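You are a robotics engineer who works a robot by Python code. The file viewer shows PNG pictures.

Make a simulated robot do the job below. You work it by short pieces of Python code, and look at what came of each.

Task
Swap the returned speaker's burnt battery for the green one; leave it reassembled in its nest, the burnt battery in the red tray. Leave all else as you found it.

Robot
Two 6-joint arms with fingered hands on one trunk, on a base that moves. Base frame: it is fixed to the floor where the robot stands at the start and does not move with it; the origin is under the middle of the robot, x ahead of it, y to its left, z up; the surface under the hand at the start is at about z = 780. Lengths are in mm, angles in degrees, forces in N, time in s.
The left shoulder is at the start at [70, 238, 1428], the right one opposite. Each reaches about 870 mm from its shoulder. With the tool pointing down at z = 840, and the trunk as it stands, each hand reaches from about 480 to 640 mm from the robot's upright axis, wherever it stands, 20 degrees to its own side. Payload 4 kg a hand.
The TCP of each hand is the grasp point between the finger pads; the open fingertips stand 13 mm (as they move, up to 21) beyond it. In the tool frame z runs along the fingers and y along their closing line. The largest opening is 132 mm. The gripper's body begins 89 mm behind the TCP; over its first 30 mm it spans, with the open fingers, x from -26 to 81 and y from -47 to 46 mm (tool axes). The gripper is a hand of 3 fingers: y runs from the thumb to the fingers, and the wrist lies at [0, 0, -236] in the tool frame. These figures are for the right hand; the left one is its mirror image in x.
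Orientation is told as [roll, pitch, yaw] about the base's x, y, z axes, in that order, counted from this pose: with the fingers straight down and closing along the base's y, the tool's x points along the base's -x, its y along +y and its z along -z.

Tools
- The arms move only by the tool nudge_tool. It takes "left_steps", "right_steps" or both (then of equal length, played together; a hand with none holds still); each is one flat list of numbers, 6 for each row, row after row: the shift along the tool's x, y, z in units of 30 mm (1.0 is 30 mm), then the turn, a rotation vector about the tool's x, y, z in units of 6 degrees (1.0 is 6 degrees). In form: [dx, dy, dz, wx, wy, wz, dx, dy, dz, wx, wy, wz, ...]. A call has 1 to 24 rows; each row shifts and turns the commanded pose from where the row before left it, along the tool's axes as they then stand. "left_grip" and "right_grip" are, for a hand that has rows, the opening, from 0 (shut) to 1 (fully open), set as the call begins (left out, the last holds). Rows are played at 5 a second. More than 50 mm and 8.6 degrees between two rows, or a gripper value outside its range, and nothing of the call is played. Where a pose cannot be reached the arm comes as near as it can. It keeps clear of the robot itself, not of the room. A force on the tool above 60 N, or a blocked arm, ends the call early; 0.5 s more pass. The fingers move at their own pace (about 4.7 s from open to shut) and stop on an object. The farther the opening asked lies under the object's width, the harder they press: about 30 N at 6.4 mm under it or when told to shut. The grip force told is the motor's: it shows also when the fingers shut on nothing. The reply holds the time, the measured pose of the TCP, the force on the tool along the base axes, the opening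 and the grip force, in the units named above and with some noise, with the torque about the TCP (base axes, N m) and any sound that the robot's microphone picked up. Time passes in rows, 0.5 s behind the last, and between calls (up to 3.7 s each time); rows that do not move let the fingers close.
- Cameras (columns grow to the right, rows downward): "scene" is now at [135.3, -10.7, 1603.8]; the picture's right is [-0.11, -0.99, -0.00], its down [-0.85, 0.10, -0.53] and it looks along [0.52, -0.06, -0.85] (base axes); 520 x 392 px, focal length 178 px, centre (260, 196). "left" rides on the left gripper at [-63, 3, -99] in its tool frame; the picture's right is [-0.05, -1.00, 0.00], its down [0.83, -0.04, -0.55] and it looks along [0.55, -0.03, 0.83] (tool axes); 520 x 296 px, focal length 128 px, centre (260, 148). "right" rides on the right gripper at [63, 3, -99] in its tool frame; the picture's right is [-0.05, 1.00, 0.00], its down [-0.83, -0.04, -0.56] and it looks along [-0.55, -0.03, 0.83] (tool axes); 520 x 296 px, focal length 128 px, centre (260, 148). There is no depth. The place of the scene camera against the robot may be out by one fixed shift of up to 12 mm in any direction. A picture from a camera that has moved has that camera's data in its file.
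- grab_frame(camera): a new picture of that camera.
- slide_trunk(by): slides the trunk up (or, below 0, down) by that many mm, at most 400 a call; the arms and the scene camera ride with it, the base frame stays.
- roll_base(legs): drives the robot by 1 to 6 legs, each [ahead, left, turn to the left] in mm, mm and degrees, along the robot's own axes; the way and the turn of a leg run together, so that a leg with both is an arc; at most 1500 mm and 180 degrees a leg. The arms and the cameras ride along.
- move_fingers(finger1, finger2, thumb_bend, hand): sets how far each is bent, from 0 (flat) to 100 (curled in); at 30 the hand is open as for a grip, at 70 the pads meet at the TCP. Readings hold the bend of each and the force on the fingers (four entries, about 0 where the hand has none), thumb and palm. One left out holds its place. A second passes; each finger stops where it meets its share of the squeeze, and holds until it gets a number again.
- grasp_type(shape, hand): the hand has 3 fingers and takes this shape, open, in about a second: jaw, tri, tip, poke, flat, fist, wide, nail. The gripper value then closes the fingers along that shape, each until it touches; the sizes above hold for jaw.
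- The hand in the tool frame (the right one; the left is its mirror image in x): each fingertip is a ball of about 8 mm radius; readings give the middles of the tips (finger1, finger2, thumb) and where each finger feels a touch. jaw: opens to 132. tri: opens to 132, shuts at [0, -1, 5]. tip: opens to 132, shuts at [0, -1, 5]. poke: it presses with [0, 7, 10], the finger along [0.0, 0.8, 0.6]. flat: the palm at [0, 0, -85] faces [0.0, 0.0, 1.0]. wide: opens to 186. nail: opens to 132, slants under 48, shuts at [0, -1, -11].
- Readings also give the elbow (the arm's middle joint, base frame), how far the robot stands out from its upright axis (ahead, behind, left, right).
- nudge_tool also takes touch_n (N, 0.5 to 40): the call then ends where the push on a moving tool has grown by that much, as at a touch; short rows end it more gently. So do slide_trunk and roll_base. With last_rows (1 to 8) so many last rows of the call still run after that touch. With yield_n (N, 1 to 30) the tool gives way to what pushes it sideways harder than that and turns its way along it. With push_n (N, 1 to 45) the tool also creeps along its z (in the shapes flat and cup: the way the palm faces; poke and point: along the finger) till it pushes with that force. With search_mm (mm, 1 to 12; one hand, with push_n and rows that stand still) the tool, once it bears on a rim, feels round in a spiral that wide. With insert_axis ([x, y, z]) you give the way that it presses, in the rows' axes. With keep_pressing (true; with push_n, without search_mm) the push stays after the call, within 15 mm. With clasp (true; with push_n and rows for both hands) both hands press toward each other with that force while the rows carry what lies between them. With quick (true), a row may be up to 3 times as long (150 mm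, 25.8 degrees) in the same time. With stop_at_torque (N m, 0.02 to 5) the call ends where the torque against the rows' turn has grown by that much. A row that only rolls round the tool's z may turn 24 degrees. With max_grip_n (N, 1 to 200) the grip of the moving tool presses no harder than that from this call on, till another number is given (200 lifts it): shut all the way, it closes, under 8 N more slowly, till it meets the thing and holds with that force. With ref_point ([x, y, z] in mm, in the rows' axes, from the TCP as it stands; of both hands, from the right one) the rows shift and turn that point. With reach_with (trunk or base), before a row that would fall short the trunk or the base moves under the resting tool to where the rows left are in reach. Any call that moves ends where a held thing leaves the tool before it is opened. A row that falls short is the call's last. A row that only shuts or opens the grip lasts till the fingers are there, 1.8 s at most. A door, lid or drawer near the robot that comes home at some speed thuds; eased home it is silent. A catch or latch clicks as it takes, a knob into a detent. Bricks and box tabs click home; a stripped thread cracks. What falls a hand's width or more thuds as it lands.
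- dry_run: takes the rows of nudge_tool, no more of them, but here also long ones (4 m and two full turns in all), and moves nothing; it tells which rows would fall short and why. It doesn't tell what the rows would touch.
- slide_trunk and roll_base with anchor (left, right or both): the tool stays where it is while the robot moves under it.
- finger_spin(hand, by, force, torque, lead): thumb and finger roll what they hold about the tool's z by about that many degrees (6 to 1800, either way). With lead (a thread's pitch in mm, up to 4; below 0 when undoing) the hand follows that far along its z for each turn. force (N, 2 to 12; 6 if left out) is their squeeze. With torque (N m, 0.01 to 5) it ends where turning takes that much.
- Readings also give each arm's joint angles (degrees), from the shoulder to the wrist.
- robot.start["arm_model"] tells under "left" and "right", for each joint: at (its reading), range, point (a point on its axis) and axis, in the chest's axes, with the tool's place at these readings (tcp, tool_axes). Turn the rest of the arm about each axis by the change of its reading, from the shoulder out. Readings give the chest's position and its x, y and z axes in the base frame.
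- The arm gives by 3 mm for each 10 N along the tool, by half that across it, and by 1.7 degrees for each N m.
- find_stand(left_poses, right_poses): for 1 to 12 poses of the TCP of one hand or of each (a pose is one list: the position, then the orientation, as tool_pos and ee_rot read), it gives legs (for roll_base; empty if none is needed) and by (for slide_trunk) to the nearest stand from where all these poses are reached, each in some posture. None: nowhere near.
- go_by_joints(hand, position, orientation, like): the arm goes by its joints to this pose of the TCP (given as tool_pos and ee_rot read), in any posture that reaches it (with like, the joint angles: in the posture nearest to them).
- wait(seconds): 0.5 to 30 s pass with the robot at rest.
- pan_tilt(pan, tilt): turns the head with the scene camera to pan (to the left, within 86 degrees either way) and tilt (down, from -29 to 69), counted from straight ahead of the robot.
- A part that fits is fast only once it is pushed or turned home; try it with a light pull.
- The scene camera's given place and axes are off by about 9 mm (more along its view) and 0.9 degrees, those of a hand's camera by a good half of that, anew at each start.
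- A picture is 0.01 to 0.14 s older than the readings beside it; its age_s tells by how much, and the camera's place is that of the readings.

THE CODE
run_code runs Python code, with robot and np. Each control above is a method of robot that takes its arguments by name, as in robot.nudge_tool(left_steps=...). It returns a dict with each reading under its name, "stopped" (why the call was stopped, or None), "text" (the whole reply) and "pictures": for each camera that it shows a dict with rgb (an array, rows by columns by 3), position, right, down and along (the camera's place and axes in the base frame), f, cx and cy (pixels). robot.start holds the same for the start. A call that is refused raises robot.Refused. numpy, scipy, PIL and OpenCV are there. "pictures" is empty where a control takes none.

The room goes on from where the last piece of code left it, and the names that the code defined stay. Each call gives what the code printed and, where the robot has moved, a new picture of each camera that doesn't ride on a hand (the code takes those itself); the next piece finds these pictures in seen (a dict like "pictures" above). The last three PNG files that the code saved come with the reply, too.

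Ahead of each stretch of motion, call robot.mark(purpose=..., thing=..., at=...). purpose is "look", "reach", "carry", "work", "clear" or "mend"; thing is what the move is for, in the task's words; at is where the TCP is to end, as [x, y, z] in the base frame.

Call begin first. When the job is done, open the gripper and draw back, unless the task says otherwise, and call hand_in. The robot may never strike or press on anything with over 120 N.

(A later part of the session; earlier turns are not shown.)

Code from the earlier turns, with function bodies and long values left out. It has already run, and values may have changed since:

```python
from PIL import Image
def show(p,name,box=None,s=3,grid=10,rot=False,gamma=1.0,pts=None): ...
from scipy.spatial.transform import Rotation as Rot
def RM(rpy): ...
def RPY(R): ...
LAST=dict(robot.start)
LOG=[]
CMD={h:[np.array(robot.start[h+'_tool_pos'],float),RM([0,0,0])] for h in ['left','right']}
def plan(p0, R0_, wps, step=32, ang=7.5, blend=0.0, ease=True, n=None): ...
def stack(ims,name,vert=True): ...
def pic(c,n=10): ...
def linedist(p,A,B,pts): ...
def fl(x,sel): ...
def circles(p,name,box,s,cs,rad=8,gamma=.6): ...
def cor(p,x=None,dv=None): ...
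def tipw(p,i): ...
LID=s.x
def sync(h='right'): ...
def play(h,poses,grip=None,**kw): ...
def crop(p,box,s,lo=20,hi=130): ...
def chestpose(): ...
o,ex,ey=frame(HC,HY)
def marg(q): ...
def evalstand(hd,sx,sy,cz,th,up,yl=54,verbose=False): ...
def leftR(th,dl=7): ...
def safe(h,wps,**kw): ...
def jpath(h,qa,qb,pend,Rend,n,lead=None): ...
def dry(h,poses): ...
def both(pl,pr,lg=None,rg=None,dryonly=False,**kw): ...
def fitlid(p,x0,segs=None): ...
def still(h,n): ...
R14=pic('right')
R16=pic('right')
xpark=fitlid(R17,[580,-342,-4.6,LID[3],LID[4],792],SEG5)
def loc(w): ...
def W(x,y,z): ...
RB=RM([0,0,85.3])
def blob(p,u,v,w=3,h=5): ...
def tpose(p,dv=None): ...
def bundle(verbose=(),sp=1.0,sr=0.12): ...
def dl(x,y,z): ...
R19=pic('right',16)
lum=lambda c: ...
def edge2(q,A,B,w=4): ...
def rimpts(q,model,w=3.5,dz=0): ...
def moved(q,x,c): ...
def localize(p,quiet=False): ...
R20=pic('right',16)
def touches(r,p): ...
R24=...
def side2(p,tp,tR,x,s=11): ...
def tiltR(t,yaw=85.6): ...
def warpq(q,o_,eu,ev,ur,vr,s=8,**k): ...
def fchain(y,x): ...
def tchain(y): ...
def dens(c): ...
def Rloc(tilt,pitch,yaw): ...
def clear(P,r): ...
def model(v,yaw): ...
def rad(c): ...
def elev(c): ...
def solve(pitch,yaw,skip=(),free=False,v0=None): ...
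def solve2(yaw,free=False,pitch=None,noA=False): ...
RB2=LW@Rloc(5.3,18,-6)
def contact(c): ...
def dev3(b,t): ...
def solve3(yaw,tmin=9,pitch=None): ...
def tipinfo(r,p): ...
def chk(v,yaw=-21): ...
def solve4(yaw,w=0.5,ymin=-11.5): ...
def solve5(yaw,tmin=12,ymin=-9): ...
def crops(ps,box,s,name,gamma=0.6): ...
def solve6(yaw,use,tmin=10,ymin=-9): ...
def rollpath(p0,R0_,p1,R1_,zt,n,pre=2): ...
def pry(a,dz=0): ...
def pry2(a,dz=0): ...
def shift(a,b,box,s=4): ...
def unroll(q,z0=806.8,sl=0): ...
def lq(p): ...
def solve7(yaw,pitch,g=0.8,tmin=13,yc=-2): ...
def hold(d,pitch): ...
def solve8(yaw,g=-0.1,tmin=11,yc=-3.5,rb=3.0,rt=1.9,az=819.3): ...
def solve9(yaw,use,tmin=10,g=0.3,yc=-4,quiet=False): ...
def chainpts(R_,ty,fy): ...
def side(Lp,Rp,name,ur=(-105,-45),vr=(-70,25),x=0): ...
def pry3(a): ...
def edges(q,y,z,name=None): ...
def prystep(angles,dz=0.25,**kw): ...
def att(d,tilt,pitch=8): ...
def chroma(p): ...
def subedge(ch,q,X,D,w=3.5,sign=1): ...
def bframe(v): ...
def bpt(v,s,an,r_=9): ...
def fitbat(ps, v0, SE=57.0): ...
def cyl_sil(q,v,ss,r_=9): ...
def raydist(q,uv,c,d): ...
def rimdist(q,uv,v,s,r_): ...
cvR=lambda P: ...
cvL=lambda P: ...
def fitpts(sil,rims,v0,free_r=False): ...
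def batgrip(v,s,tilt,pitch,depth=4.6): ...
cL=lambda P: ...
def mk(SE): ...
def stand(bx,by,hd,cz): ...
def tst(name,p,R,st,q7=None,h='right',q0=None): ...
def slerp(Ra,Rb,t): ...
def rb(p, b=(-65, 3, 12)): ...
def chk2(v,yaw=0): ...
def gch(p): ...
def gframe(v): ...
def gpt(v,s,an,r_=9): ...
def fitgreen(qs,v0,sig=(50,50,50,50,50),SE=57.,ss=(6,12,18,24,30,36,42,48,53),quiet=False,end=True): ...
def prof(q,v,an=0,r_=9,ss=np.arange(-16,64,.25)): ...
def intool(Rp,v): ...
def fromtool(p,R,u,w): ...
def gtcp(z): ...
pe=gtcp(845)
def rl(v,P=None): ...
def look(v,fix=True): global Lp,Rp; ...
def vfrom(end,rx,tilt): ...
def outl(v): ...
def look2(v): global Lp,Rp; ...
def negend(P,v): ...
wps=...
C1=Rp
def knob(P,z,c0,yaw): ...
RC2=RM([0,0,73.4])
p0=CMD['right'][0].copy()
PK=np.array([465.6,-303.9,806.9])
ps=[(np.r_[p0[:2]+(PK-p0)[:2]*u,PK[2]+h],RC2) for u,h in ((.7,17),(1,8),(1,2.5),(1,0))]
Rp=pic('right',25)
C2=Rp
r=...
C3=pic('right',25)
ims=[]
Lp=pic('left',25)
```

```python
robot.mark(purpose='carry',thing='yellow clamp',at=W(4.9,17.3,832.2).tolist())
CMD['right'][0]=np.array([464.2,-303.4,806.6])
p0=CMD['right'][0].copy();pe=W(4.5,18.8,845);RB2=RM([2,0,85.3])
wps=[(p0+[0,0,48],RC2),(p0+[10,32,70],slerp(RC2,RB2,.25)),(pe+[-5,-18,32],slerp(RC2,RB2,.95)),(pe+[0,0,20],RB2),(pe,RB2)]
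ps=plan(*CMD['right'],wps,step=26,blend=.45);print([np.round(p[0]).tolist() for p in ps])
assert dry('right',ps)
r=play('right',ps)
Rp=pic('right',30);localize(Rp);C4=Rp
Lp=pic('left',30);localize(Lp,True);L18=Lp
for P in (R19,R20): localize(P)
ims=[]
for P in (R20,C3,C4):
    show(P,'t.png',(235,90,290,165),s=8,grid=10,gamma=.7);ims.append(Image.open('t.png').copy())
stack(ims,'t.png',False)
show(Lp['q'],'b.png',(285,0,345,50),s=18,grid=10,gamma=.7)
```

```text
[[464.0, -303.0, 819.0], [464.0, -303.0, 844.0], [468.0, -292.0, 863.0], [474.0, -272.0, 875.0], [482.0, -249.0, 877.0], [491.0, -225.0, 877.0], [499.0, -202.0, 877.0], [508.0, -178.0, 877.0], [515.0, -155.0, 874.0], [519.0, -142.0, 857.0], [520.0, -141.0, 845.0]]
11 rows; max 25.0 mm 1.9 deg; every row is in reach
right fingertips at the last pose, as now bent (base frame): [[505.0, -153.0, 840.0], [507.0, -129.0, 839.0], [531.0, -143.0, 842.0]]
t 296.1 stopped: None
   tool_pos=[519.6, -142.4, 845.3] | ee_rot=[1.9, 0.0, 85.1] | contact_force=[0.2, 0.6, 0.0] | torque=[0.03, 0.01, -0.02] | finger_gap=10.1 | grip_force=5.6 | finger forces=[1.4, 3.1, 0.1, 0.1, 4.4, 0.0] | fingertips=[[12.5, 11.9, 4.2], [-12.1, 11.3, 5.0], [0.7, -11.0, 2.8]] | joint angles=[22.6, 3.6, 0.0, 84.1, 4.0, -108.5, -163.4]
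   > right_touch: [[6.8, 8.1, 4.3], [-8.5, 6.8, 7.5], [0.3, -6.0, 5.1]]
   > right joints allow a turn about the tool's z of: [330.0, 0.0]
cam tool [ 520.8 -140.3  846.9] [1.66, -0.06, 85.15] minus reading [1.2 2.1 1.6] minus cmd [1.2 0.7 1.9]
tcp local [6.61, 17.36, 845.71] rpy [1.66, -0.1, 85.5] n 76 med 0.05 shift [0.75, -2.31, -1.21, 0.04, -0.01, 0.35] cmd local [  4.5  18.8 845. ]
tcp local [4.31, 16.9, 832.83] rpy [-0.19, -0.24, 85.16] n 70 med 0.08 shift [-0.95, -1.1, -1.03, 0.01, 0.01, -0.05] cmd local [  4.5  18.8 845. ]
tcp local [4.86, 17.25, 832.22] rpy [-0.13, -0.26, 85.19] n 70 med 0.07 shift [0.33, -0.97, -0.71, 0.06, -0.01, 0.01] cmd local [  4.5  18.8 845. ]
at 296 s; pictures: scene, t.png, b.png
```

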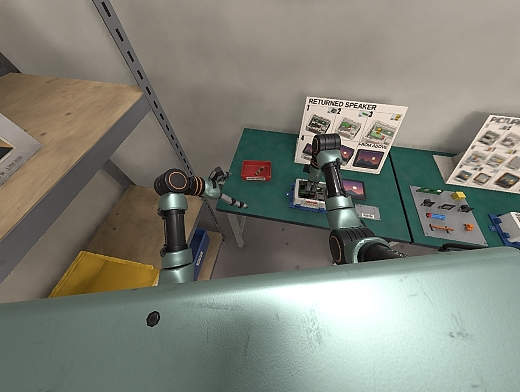

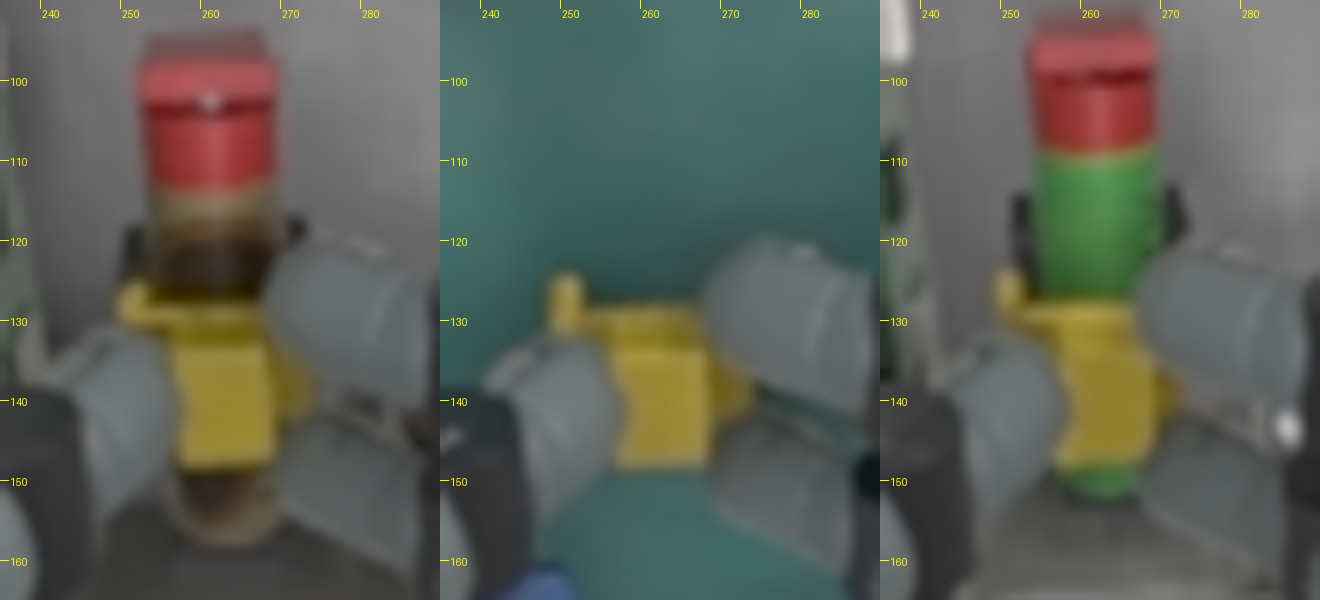

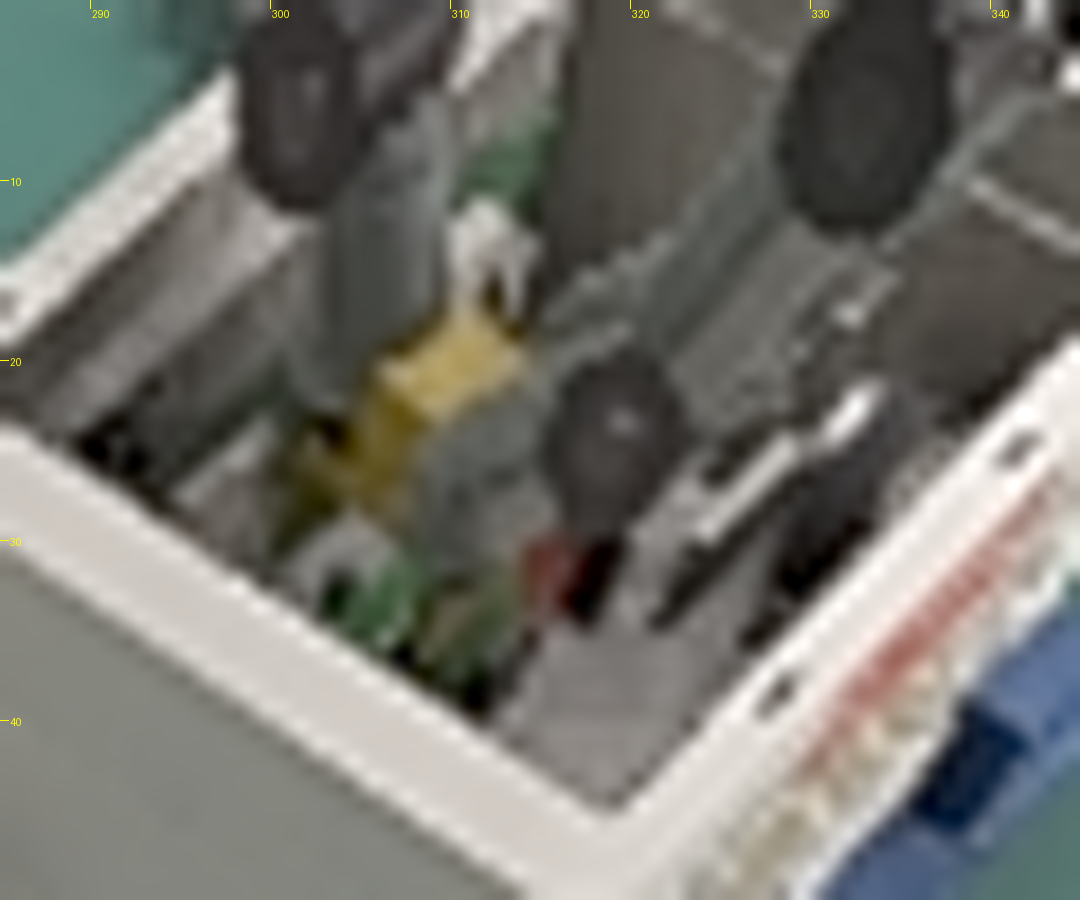

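```python
CMD['right']=[C4['tp2'].copy(),Rot.from_matrix(C4['tR2']).as_matrix()]
RB3=RM([4.5,-0.2,85.5]);Ra=CMD['right'][1]
ps=[(W(5.8,17.2,843),slerp(Ra,RB3,.5))]+[(W(5.2,17.1,z),RB3) for z in (839.5,836,833.5,832,830.5)]
r=play('right',ps,touch_n=3)
def look3():
    global Rp,Lp
    Rp=pic('right',30);localize(Rp);touches(LAST,Rp);Lp=pic('left',30);localize(Lp,True)
    ims=[warpq(P['q'],W(4.4,17.5,z),-ex,ey,(-22,22),(-28,20),9) for z in (830,819.3) for P in (R19,R20,Rp)]
    A=[np.asarray(i) for i in ims];A=np.vstack([np.hstack(A[:3]),np.hstack(A[3:])]);Image.fromarray((255*(A/255.)**.7).astype(np.uint8)).save('a.png')
    show(Lp['q'],'b.png',(285,0,345,50),s=14,grid=10,gamma=.7,pts=[W(4.4+a,17.5+b,830) for a in(-6,6) for b in(-8.5,8.5)])
look3();C5=Rp
```

```text
t 297.8 stopped: stopped in row 6 (right hand): the force on the tool changed by as much as was asked; the commanded pose now lies on the row's line, as far along as the tool got
   tool_pos=[519.7, -142.0, 833.2] | ee_rot=[4.8, -0.2, 85.3] | contact_force=[2.0, 0.1, -0.1] | torque=[-0.01, 0.02, 0.0] | finger_gap=9.9 | grip_force=6.8 | finger forces=[1.9, 3.1, 0.0, 0.0, 5.8, 0.1] | fingertips=[[12.4, 10.8, 4.1], [-12.1, 11.3, 5.0], [0.5, -13.1, 3.2]] | joint angles=[23.9, 4.0, 0.0, 79.8, 5.4, -108.1, -163.5]
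   > right_touch: [[6.1, 7.0, 4.2], [-9.5, 6.9, 8.4], [0.4, -5.8, 4.9]]
   > right joints allow a turn about the tool's z of: [330.0, 0.0]
   > heard: snap
   > stopped in row 6 (right hand): the force on the tool changed by as much as was asked; the commanded pose now lies on the row's line, as far along as the tool got
sync [ 520.  -141.4  834.2] [4.69, -0.25, 85.14]
cam tool [ 520.  -141.4  834.2] [4.69, -0.25, 85.14] minus reading [0.3 0.6 1. ] minus cmd [ 0. -0. -0.]
tcp local [5.09, 17.02, 832.9] rpy [4.66, -0.32, 85.56] n 70 med 0.07 shift [-0.01, -1.49, -1.26, 0.06, -0.04, 0.42] cmd local [  5.   18.5 834.2]
  touch local [ -2.2  10.9 829.3]
  touch local [ -2.5  26.5 825.1]
  touch local [ 10.5  16.7 827.5]
at 298 s; pictures: scene, a.png, b.png
```

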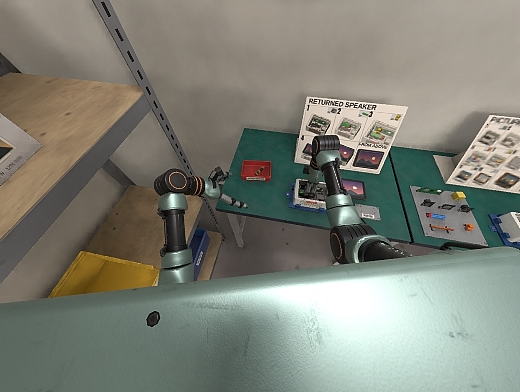

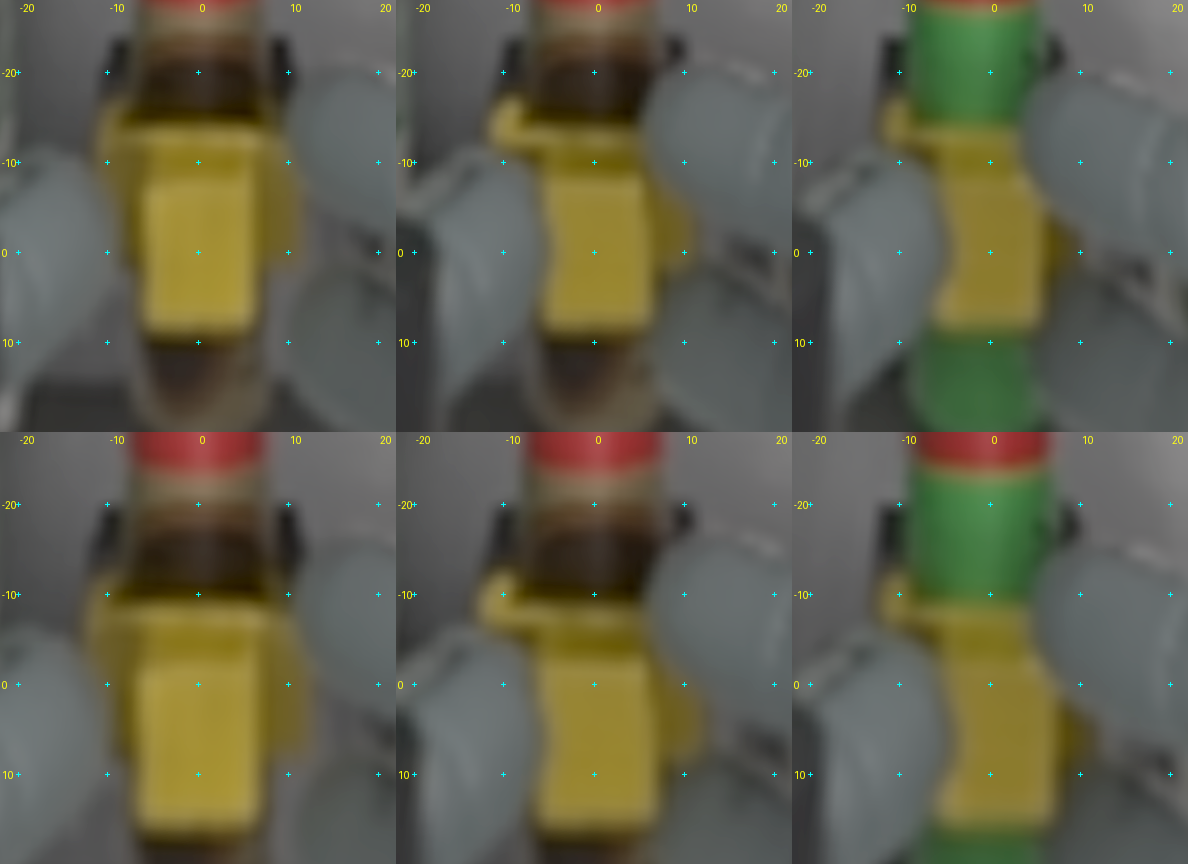

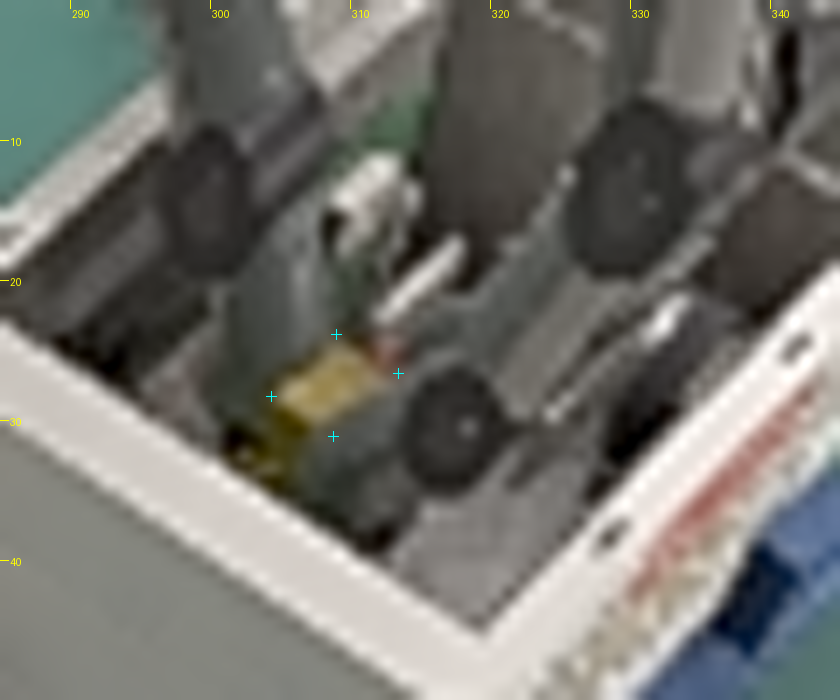

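```python
robot.mark(purpose='work',thing='yellow clamp',at=W(5,17,833).tolist())
p0=CMD['right'][0].copy()
r=play('right',[(p0+dl(0.4,0,h),RB3) for h in (-1.5,-3,-3,-0.5,1.3,1.3,1.3)])
look3();C6=Rp
```

```text
t 299.2 stopped: None
   tool_pos=[519.6, -142.2, 833.3] | ee_rot=[4.7, -0.2, 85.3] | contact_force=[2.8, -1.6, -1.4] | torque=[-0.03, -0.07, 0.05] | finger_gap=9.6 | grip_force=8.4 | finger forces=[2.2, 2.3, 0.1, 0.0, 7.5, 0.0] | fingertips=[[12.3, 11.1, 4.4], [-12.1, 11.3, 5.0], [0.0, -11.9, 3.2]] | joint angles=[23.8, 4.0, 0.0, 80.0, 5.3, -108.2, -163.5]
   > left_mean force: [0.7, -0.1, -0.29]
   > right_mean force: [2.55, 0.05, -1.13]
   > right_touch: [[7.0, 7.1, 4.5], [-9.3, 6.5, 4.3], [0.6, -6.0, 5.2]]
   > right joints allow a turn about the tool's z of: [330.0, 0.0]
cam tool [ 520.  -141.7  834.4] [4.62, -0.2, 85.13] minus reading [0.4 0.5 1.1] minus cmd [-0.4 -0.3 -1.1]
tcp local [5.19, 16.9, 832.86] rpy [4.56, -0.29, 85.58] n 71 med 0.07 shift [0.06, -1.33, -1.55, 0.08, -0.07, 0.45] cmd local [  5.4  18.5 835.5]
  touch local [ -2.2   9.9 828.9]
  touch local [ -1.7  26.2 829.1]
  touch local [ 10.8  16.4 827.2]
at 299 s; pictures: scene, a.png, b.png
```

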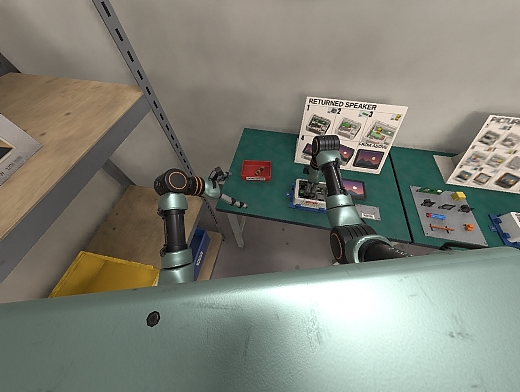

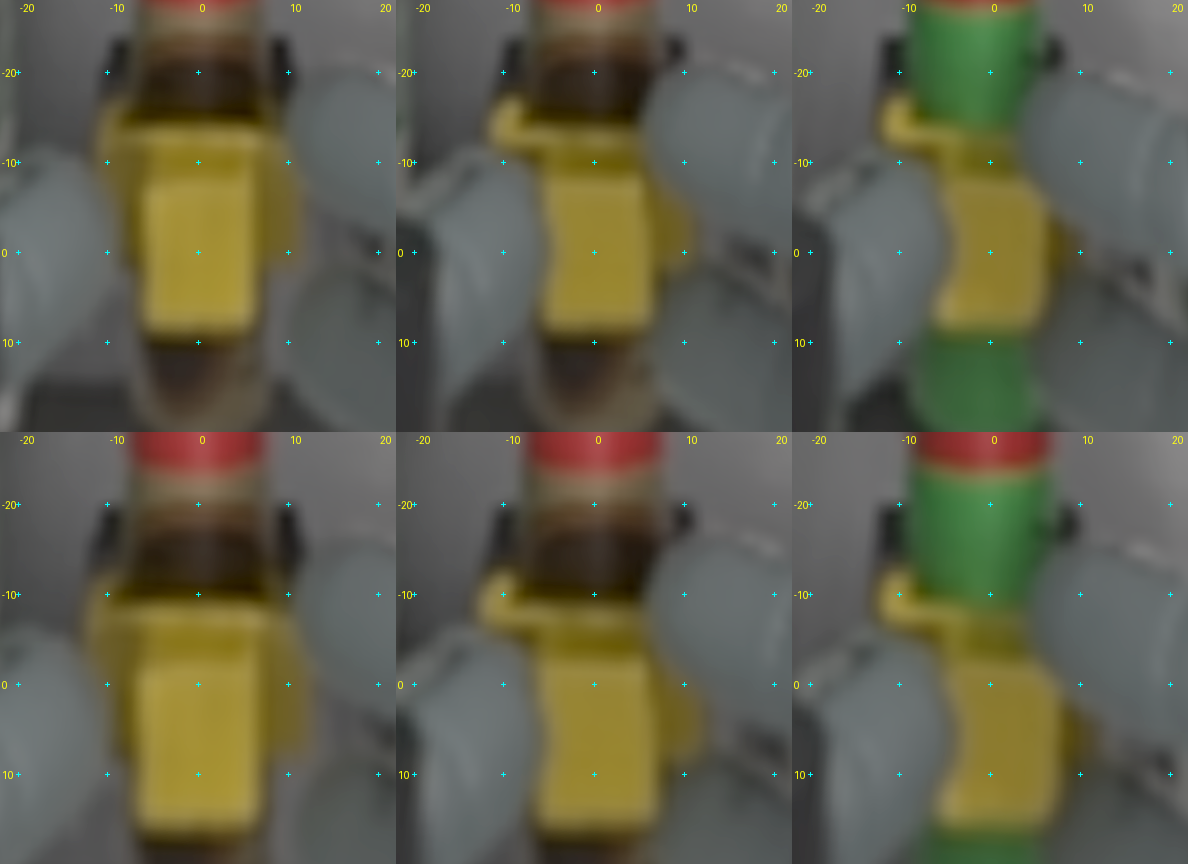

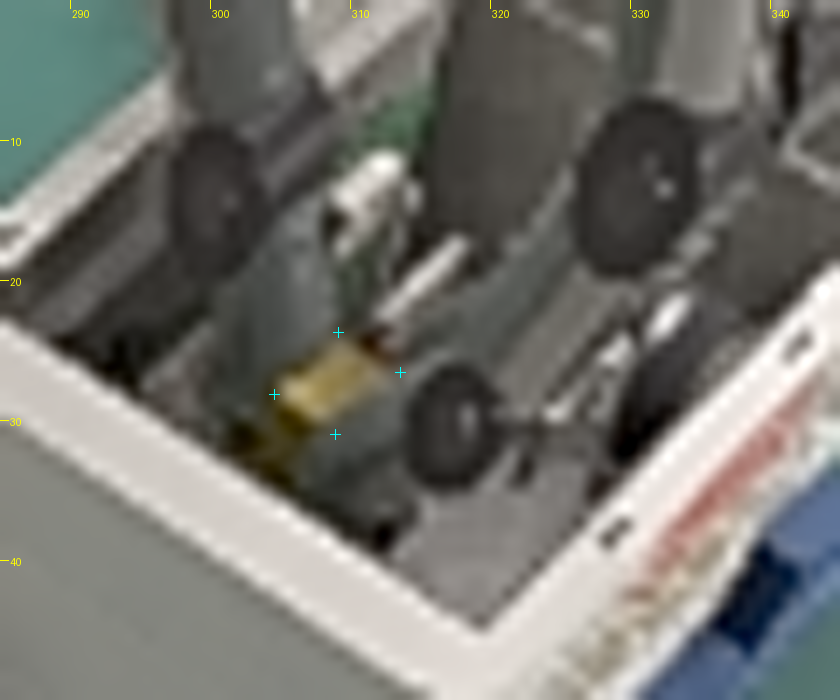

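```python
robot.mark(purpose='clear',thing='yellow clamp',at=W(5,17,866).tolist())
p0=CMD['right'][0].copy()
ps=[(p0+dl(0,0,-.6),RB3),(p0+dl(0,0,-.5),slerp(RB3,RB,.15)),(p0+dl(0,0,5),slerp(RB3,RB,.4)),(p0+dl(0,0,18),slerp(RB3,RB,.75)),(p0+dl(0,0,31),RB)]
r=play('right',ps,grip=0.125)
Rp=pic('right',30);localize(Rp);C7=Rp
cands={k:v for k,v in globals().items() if k.startswith('R') and k[1:].isdigit() and isinstance(v,dict) and 'tp' in v}
for k,v in cands.items():
    if abs(v['tp'][2]-866)<6: print(k,v['tp'],RPY(v['tR']))
ref=[v for v in cands.values() if abs(v['tp'][2]-866)<6 and RPY(v['tR'])[2]>80][0];localize(ref)
A=np.hstack([np.asarray(warpq(P['q'],W(0,0,820),-ex,ey,(-55,55),(-75,75),6)) for P in (ref,Rp)]);Image.fromarray((255*(A/255.)**.7).astype(np.uint8)).save('a.png')
```

```text
t 301.1 stopped: None
   tool_pos=[516.7, -143.9, 865.9] | ee_rot=[0.1, -0.3, 85.1] | contact_force=[0.1, -0.3, 0.0] | torque=[0.0, 0.02, -0.01] | finger_gap=17.8 | grip_force=0.2 | finger forces=[0.1, 0.0, 0.0, 0.0, 0.0, 0.0] | fingertips=[[12.4, 15.5, 4.9], [-12.4, 15.4, 5.5], [-0.1, -17.0, 3.8]] | joint angles=[21.6, 3.6, 0.0, 89.4, 3.8, -110.8, -163.1]
   > right joints allow a turn about the tool's z of: [330.0, -10.0]
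cam tool [ 517.6 -141.4  865.5] [-0.18, -0.27, 85.15] minus reading [ 0.9  2.5 -0.4] minus cmd [-2.8 -0.  -1. ]
tcp local [4.07, 16.91, 864.96] rpy [-0.17, -0.32, 85.51] n 80 med 0.05 shift [1.39, -1.44, -0.54, 0.05, 0.01, 0.35] cmd local [  5.4  18.5 866.5]
R3 [ 514.4 -159.9  868.4] [ -0.2   0.  -94.9]
R10 [ 512.  -159.   871.6] [ -0.1  -0.1 -94.7]
R14 [ 514.  -162.   863.3] [  0.8  -0.1 -94.7]
R18 [ 520.  -139.1  866.1] [-0.2 -0.2 85.3]
R45 [ 538.3 -165.3  861. ] [  4.5   0.1 -94.5]
R62 [ 469.8 -158.   864.8] [ -5.6 -10.4  82.2]
R85 [ 508.7 -156.2  861.6] [ 10.8  13.3 -48.6]
tcp local [4.65, 20.47, 866.23] rpy [-0.25, -0.23, 85.16] n 79 med 0.01 shift [-0.23, -0.28, 0.17, 0.0, -0.0, -0.1] cmd local [  5.4  18.5 866.5]
at 301 s; pictures: scene, a.png
```

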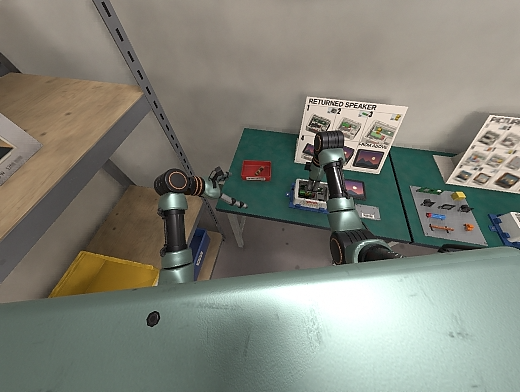

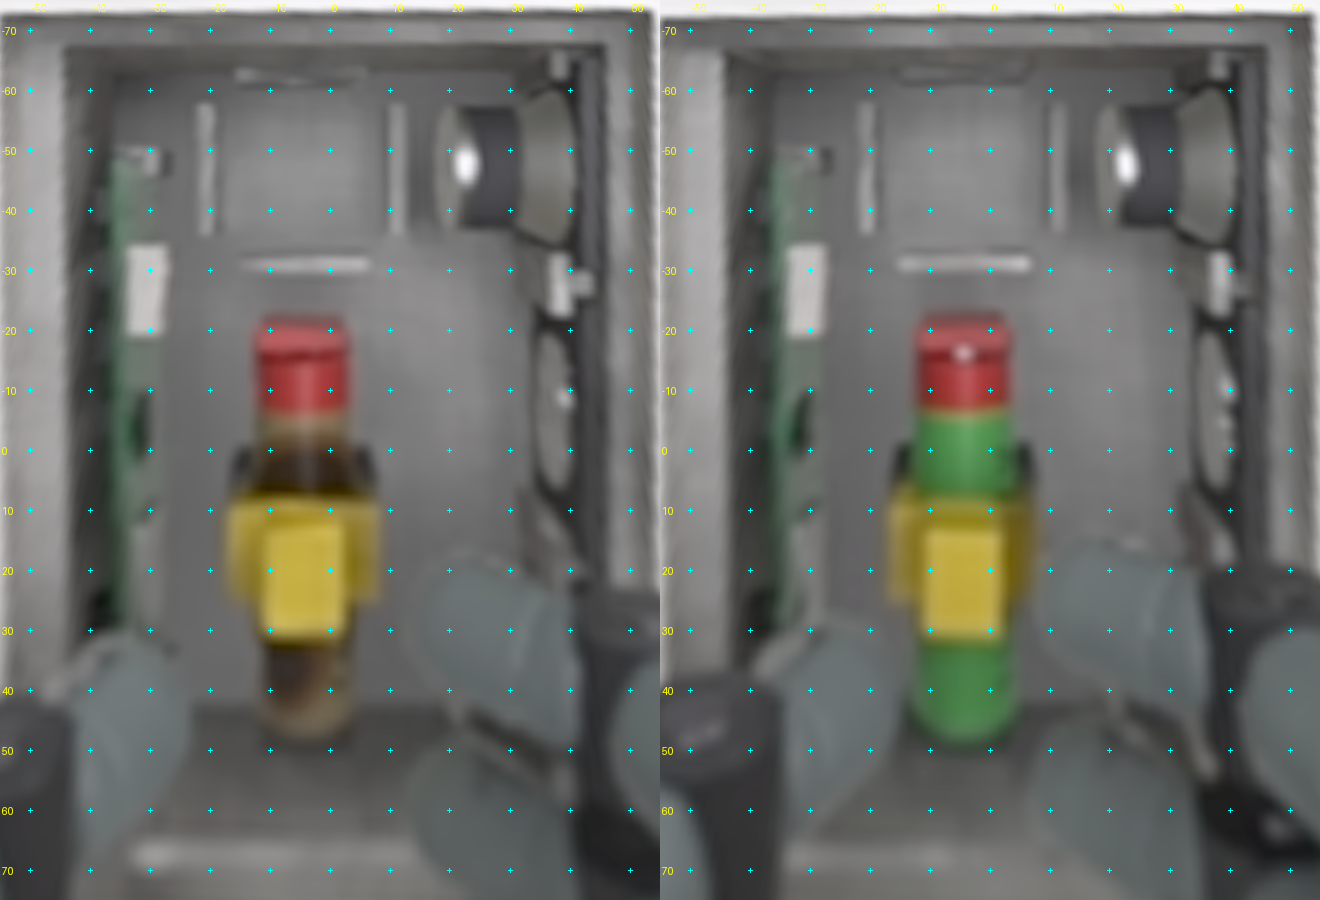

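```python
CMD['right']=[np.array([517.5,-142.4,865.6]),RM([0,-0.28,85.13])]
p0=CMD['right'][0].copy();pe=np.array([579.6,-344.8,818.])
n=17;w=np.ones(n);w[0]=.4;w[-3]=.8;w[-2]=.45;w[-1]=0.1;s=np.cumsum(w)/w.sum()
zs=np.interp(np.arange(n),[0,2,9,12,14,16],[867,870,870,858,840,818])
ps=[(np.r_[(p0+(pe-p0)*t)[:2],z],RM([.75*t,-0.28*(1-t),85.13-t*(85.13+94.62)])) for t,z in zip(s,zs)]
print([np.round(p[0]).tolist() for p in ps])
assert dry('right',ps)
robot.mark(purpose='reach',thing='speaker lid',at=[579.6,-344.8,797])
r=play('right',ps,grip=0.9,quick=True,max_grip_n=22)
Rp=pic('right',25);D1=Rp
print(xpark,LID);xl=fitlid(Rp,xpark)
show(cor(Rp),'c.png',(130,20,400,240),s=4,grid=20,gamma=.8)
```

```text
[[519.0, -148.0, 867.0], [523.0, -162.0, 868.0], [528.0, -175.0, 870.0], [532.0, -189.0, 870.0], [536.0, -203.0, 870.0], [540.0, -216.0, 870.0], [544.0, -230.0, 870.0], [549.0, -244.0, 870.0], [553.0, -258.0, 870.0], [557.0, -271.0, 870.0], [561.0, -285.0, 866.0], [565.0, -299.0, 862.0], [570.0, -313.0, 858.0], [574.0, -326.0, 849.0], [577.0, -337.0, 840.0], [579.0, -343.0, 829.0], [580.0, -345.0, 818.0]]
17 rows; max 16.9 mm 12.2 deg; every row is in reach
right fingertips at the last pose, as now bent (base frame): [[597.0, -334.0, 814.0], [595.0, -358.0, 814.0], [563.0, -343.0, 815.0]]
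t 305.8 stopped: None
   tool_pos=[579.6, -344.3, 820.5] | ee_rot=[0.4, -0.2, -94.8] | contact_force=[-0.4, 0.8, 1.0] | torque=[0.01, 0.01, 0.01] | finger_gap=118.9 | grip_force=0.1 | finger forces=[0.1, 0.0, 0.0, 0.0, 0.0, 0.1] | fingertips=[[11.5, 67.2, 5.1], [-12.2, 67.8, 5.8], [0.7, -68.8, 3.7]] | joint angles=[28.6, 27.6, 0.0, 61.7, 23.8, -92.5, 3.9]
   > right joints allow a turn about the tool's z of: [160.0, -170.0]
cam tool [ 579.6 -344.3  821. ] [0.19, -0.18, -94.73] minus reading [0.  0.  0.5] minus cmd [0.  0.5 3. ]
[ 579.2 -343.2   -4.7   52.8   72.8  792.9] [ 512.9 -159.2   -4.5   52.8   72.8  847.7]
lid [580.02, -341.87, -4.81, 795.98] rms 0.07 tcp-lid [-0.4, -2.42, 25.01]
at 306 s; pictures: scene, c.png
```

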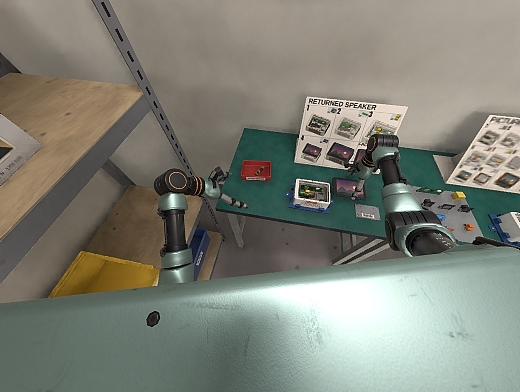

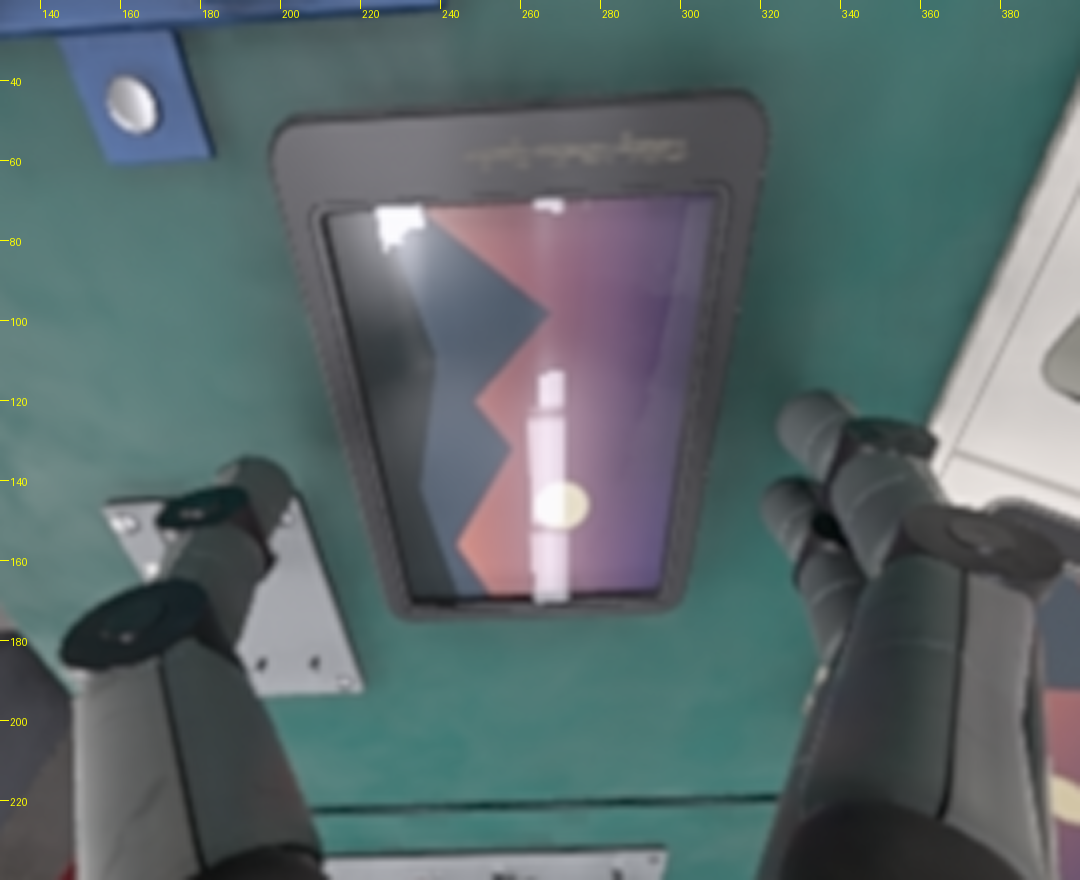

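```python
CMD['right']=[np.array([579.6,-344.3,820.7]),RM([0.3,-0.2,-94.75])];RLID=RM([0.75,-0.05,-94.7])
ps=[(np.array([579.9,-344.5,z]),RLID) for z in (815,808,802,799,797.3)]
r=play('right',ps,touch_n=2.5)
Rp=pic('right',25);D2=Rp;xl=fitlid(Rp,xpark)
refs={k:v for k,v in cands.items() if RPY(v['tR'])[2]<-90 and int(k[1:])<18}
for k,v in refs.items(): print(k,v['tp'],RPY(v['tR']))
ref=[v for v in refs.values() if v['tp'][2]<800][-1];fitlid(ref,xpark)
ims=[]
for P in (ref,Rp):
    show(P,'t.png',(170,30,350,200),s=4,grid=20,gamma=.8);ims.append(Image.open('t.png').copy())
stack(ims,'t.png',False)
```

```text
t 307.2 stopped: None
   tool_pos=[579.5, -345.4, 796.2] | ee_rot=[0.8, -0.1, -94.7] | contact_force=[-0.4, 0.0, 0.4] | torque=[-0.01, 0.01, -0.01] | finger_gap=118.9 | grip_force=0.1 | finger forces=[0.1, 0.0, 0.0, 0.0, 0.0, 0.1] | fingertips=[[11.5, 67.2, 5.1], [-12.2, 67.8, 5.8], [0.7, -68.8, 3.7]] | joint angles=[28.8, 26.6, 0.0, 57.4, 22.9, -88.1, 2.7]
   > right joints allow a turn about the tool's z of: [170.0, -170.0]
cam tool [ 580.8 -343.9  797.4] [0.62, -0.16, -94.68] minus reading [1.3 1.5 1.2] minus cmd [0.9 0.6 0.1]
lid [580.48, -342.1, -4.71, 795.48] rms 0.11 tcp-lid [0.35, -1.81, 1.96]
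R3 [ 514.4 -159.9  868.4] [ -0.2   0.  -94.9]
R4 [ 513.5 -159.1  850.8] [ -0.2   0.1 -94.7]
R5 [ 514.8 -159.2  858.5] [ -0.2   0.1 -94.9]
R6 [ 514.7 -159.9  853.6] [ -0.2   0.  -94.8]
R7 [ 514.9 -159.8  853.7] [ -0.2   0.  -94.8]
R8 [ 514.  -159.9  858.1] [ -0.4   0.  -94.8]
R9 [ 515.1 -159.6  855.5] [ -0.2   0.  -94.8]
R10 [ 512.  -159.   871.6] [ -0.1  -0.1 -94.7]
R11 [ 513.7 -162.9  851.9] [  0.8  -0.1 -94.6]
R12 [ 513.9 -162.7  852.1] [  0.7  -0.1 -94.6]
R13 [ 513.7 -161.1  855.3] [  0.6  -0.  -94.6]
R14 [ 514.  -162.   863.3] [  0.8  -0.1 -94.7]
R15 [ 579.5 -344.8  833.5] [  0.8  -0.1 -94.6]
R16 [ 580.6 -344.1  797.3] [  0.6   0.1 -94.6]
R17 [ 579.2 -345.1  797. ] [  0.7  -0.1 -94.6]
lid [579.37, -343.57, -4.85, 794.99] rms 0.06 tcp-lid [-0.15, -1.52, 1.97]
at 307 s; pictures: scene, t.png
```

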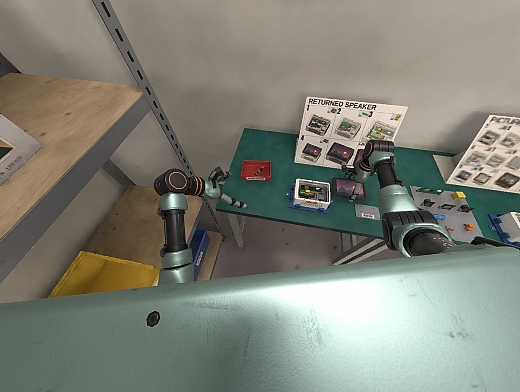

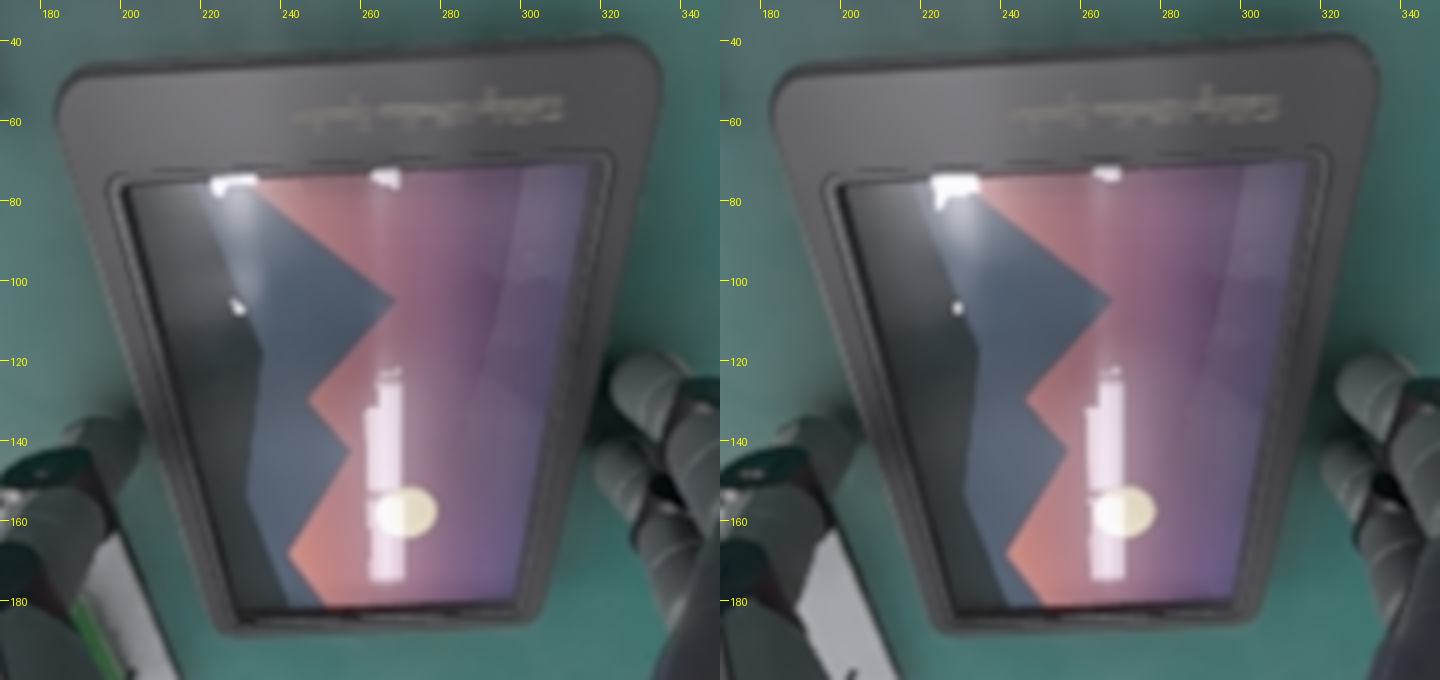

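```python
r=play('right',still('right',1),grip=0.72,max_grip_n=20)
Rp=pic('right',25);D3=Rp;fitlid(Rp,xpark)
for i in (20,24,29): print(LOG[i].get('right_touch'))
ims=[]
for P in (R16,Rp):
    show(P,'t.png',(170,30,350,200),s=4,grid=20,gamma=.8);ims.append(Image.open('t.png').copy())
stack(ims,'t.png',False)
```

```text
t 308.5 stopped: None
   tool_pos=[579.6, -345.1, 796.1] | ee_rot=[0.6, -0.1, -94.7] | contact_force=[-0.2, -0.1, 0.8] | torque=[0.0, 0.07, -0.02] | finger_gap=103.6 | grip_force=20.2 | finger forces=[9.9, 8.9, 0.0, 0.0, 18.3, 0.0] | fingertips=[[12.4, 58.0, 6.5], [-11.8, 58.9, 5.9], [-0.4, -61.5, 5.1]] | joint angles=[28.9, 26.5, 0.0, 57.2, 22.8, -88.1, 2.7]
   > left_mean force: [0.06, -0.1, -0.17]
   > right_mean force: [-0.06, -0.29, 0.16]
   > right_touch: [[11.8, 53.1, 5.9], [-12.1, 53.3, 5.9], [0.0, -55.1, 2.7]]
   > right joints allow a turn about the tool's z of: [170.0, -170.0]
cam tool [ 581.  -343.7  797.3] [0.54, -0.19, -94.69] minus reading [1.4 1.4 1.2] minus cmd [ 1.1  0.8 -0. ]
lid [580.43, -341.79, -4.7, 795.79] rms 0.12 tcp-lid [0.53, -1.87, 1.5]
[[12.4, 53.0, 5.8], [-11.7, 53.3, 4.8], [-0.2, -55.2, 3.2]]
[[12.7, 54.5, 6.8], [-10.5, 53.0, 5.2], [0.5, -54.7, 2.5]]
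[[11.9, 54.1, 6.2], [-10.8, 53.0, 4.0], [0.2, -54.5, 3.0]]
at 309 s; pictures: scene, t.png
```

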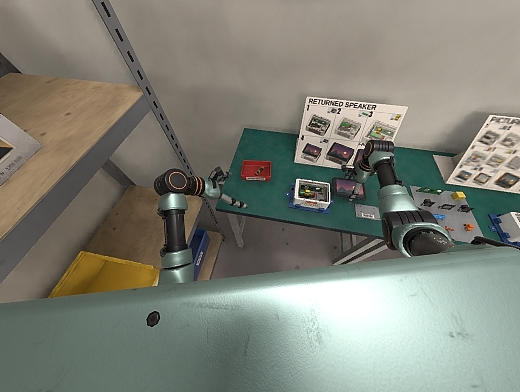

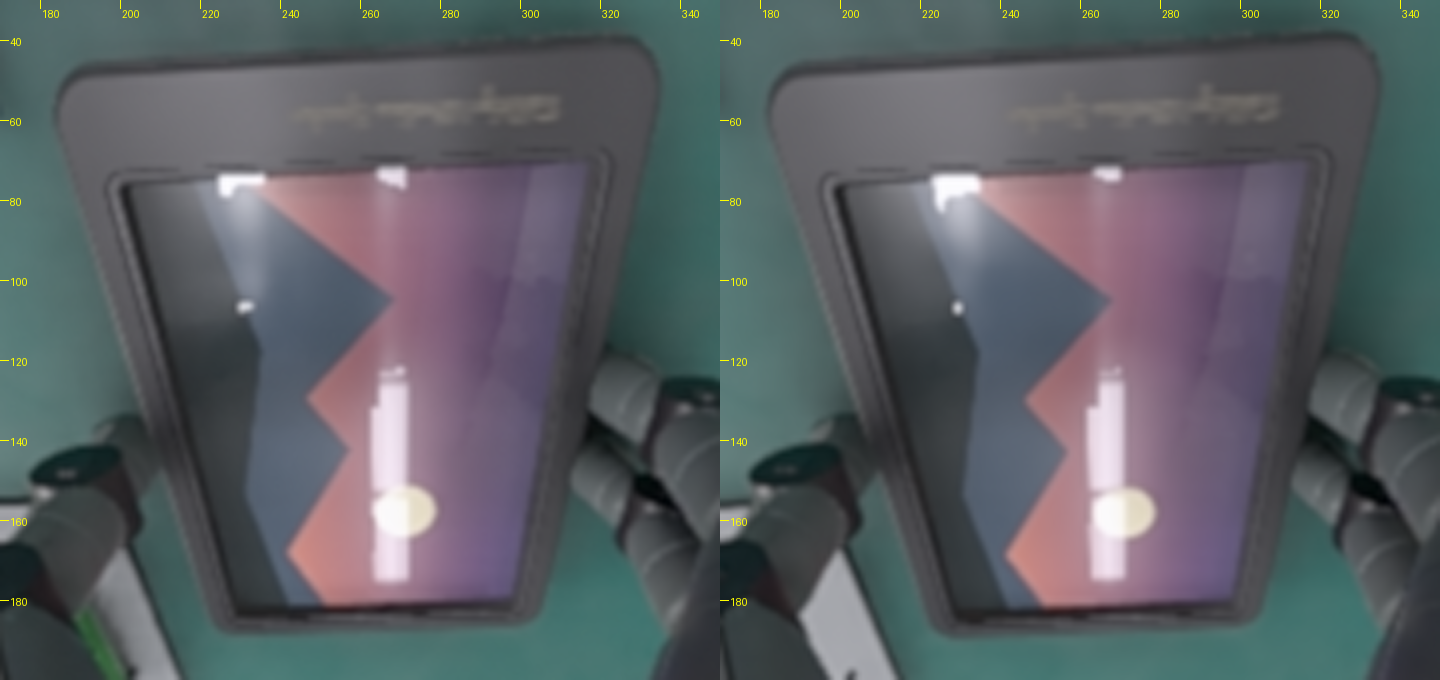

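```python
CMD['right'][0]=np.array([580.7,-344.0,797.1]);RLH=RM([0.7,0,-95.0])
p0=CMD['right'][0].copy();pe=np.array([513.4,-161.2,864.])
wps=[(p0+[0,0,52],RLID),(p0+[-8,26,76],RLID),(pe+[5,-14,9],RLH),(pe,RLH)]
ps=[(p0+[0,0,4],RLID)]+plan(p0+[0,0,4],RLID,wps,step=25,blend=.45);print([np.round(p[0]).tolist() for p in ps])
assert dry('right',ps)
robot.mark(purpose='carry',thing='speaker lid',at=[513.4,-161.2,852.5])
r=play('right',ps)
Rp=pic('right',30);D4=Rp;Lp=pic('left',30);L19=Lp
ims=[]
for P in (R14,Rp):
    show(P,'t.png',(170,10,350,200),s=4,grid=20,gamma=.8);ims.append(Image.open('t.png').copy())
stack(ims,'t.png',False)
show(cor(Lp),'b.png',(260,0,370,90),s=10,grid=10,gamma=.7)
```

```text
[[581.0, -344.0, 801.0], [581.0, -344.0, 813.0], [581.0, -344.0, 836.0], [578.0, -337.0, 856.0], [573.0, -320.0, 870.0], [566.0, -299.0, 873.0], [557.0, -278.0, 873.0], [549.0, -256.0, 873.0], [541.0, -235.0, 873.0], [533.0, -213.0, 873.0], [525.0, -191.0, 873.0], [517.0, -171.0, 870.0], [513.0, -161.0, 864.0]]
13 rows; max 23.1 mm 0.0 deg; every row is in reach
right fingertips at the last pose, as now bent (base frame): [[572.0, -155.0, 857.0], [571.0, -179.0, 857.0], [452.0, -157.0, 856.0]]
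t 312.2 stopped: None
   tool_pos=[514.4, -162.5, 860.6] | ee_rot=[0.8, -0.3, -94.7] | contact_force=[0.1, 0.5, -1.6] | torque=[0.02, 0.0, 0.0] | finger_gap=103.1 | grip_force=20.4 | finger forces=[9.7, 8.7, 0.0, 0.1, 18.3, 0.0] | fingertips=[[12.4, 58.0, 6.5], [-12.2, 57.9, 6.4], [-0.4, -61.5, 5.1]] | joint angles=[19.5, 6.6, 0.0, 91.5, 6.2, -110.1, 16.7]
   > right_touch: [[11.5, 52.7, 6.2], [-11.9, 53.1, 6.1], [0.2, -54.2, 3.8]]
   > right joints allow a turn about the tool's z of: [150.0, -190.0]
cam tool [ 513.6 -163.1  862.5] [0.58, -0.28, -94.64] minus reading [-0.8 -0.6  1.9] minus cmd [ 0.2 -1.9 -1.5]
at 312 s; pictures: scene, t.png, b.png
```

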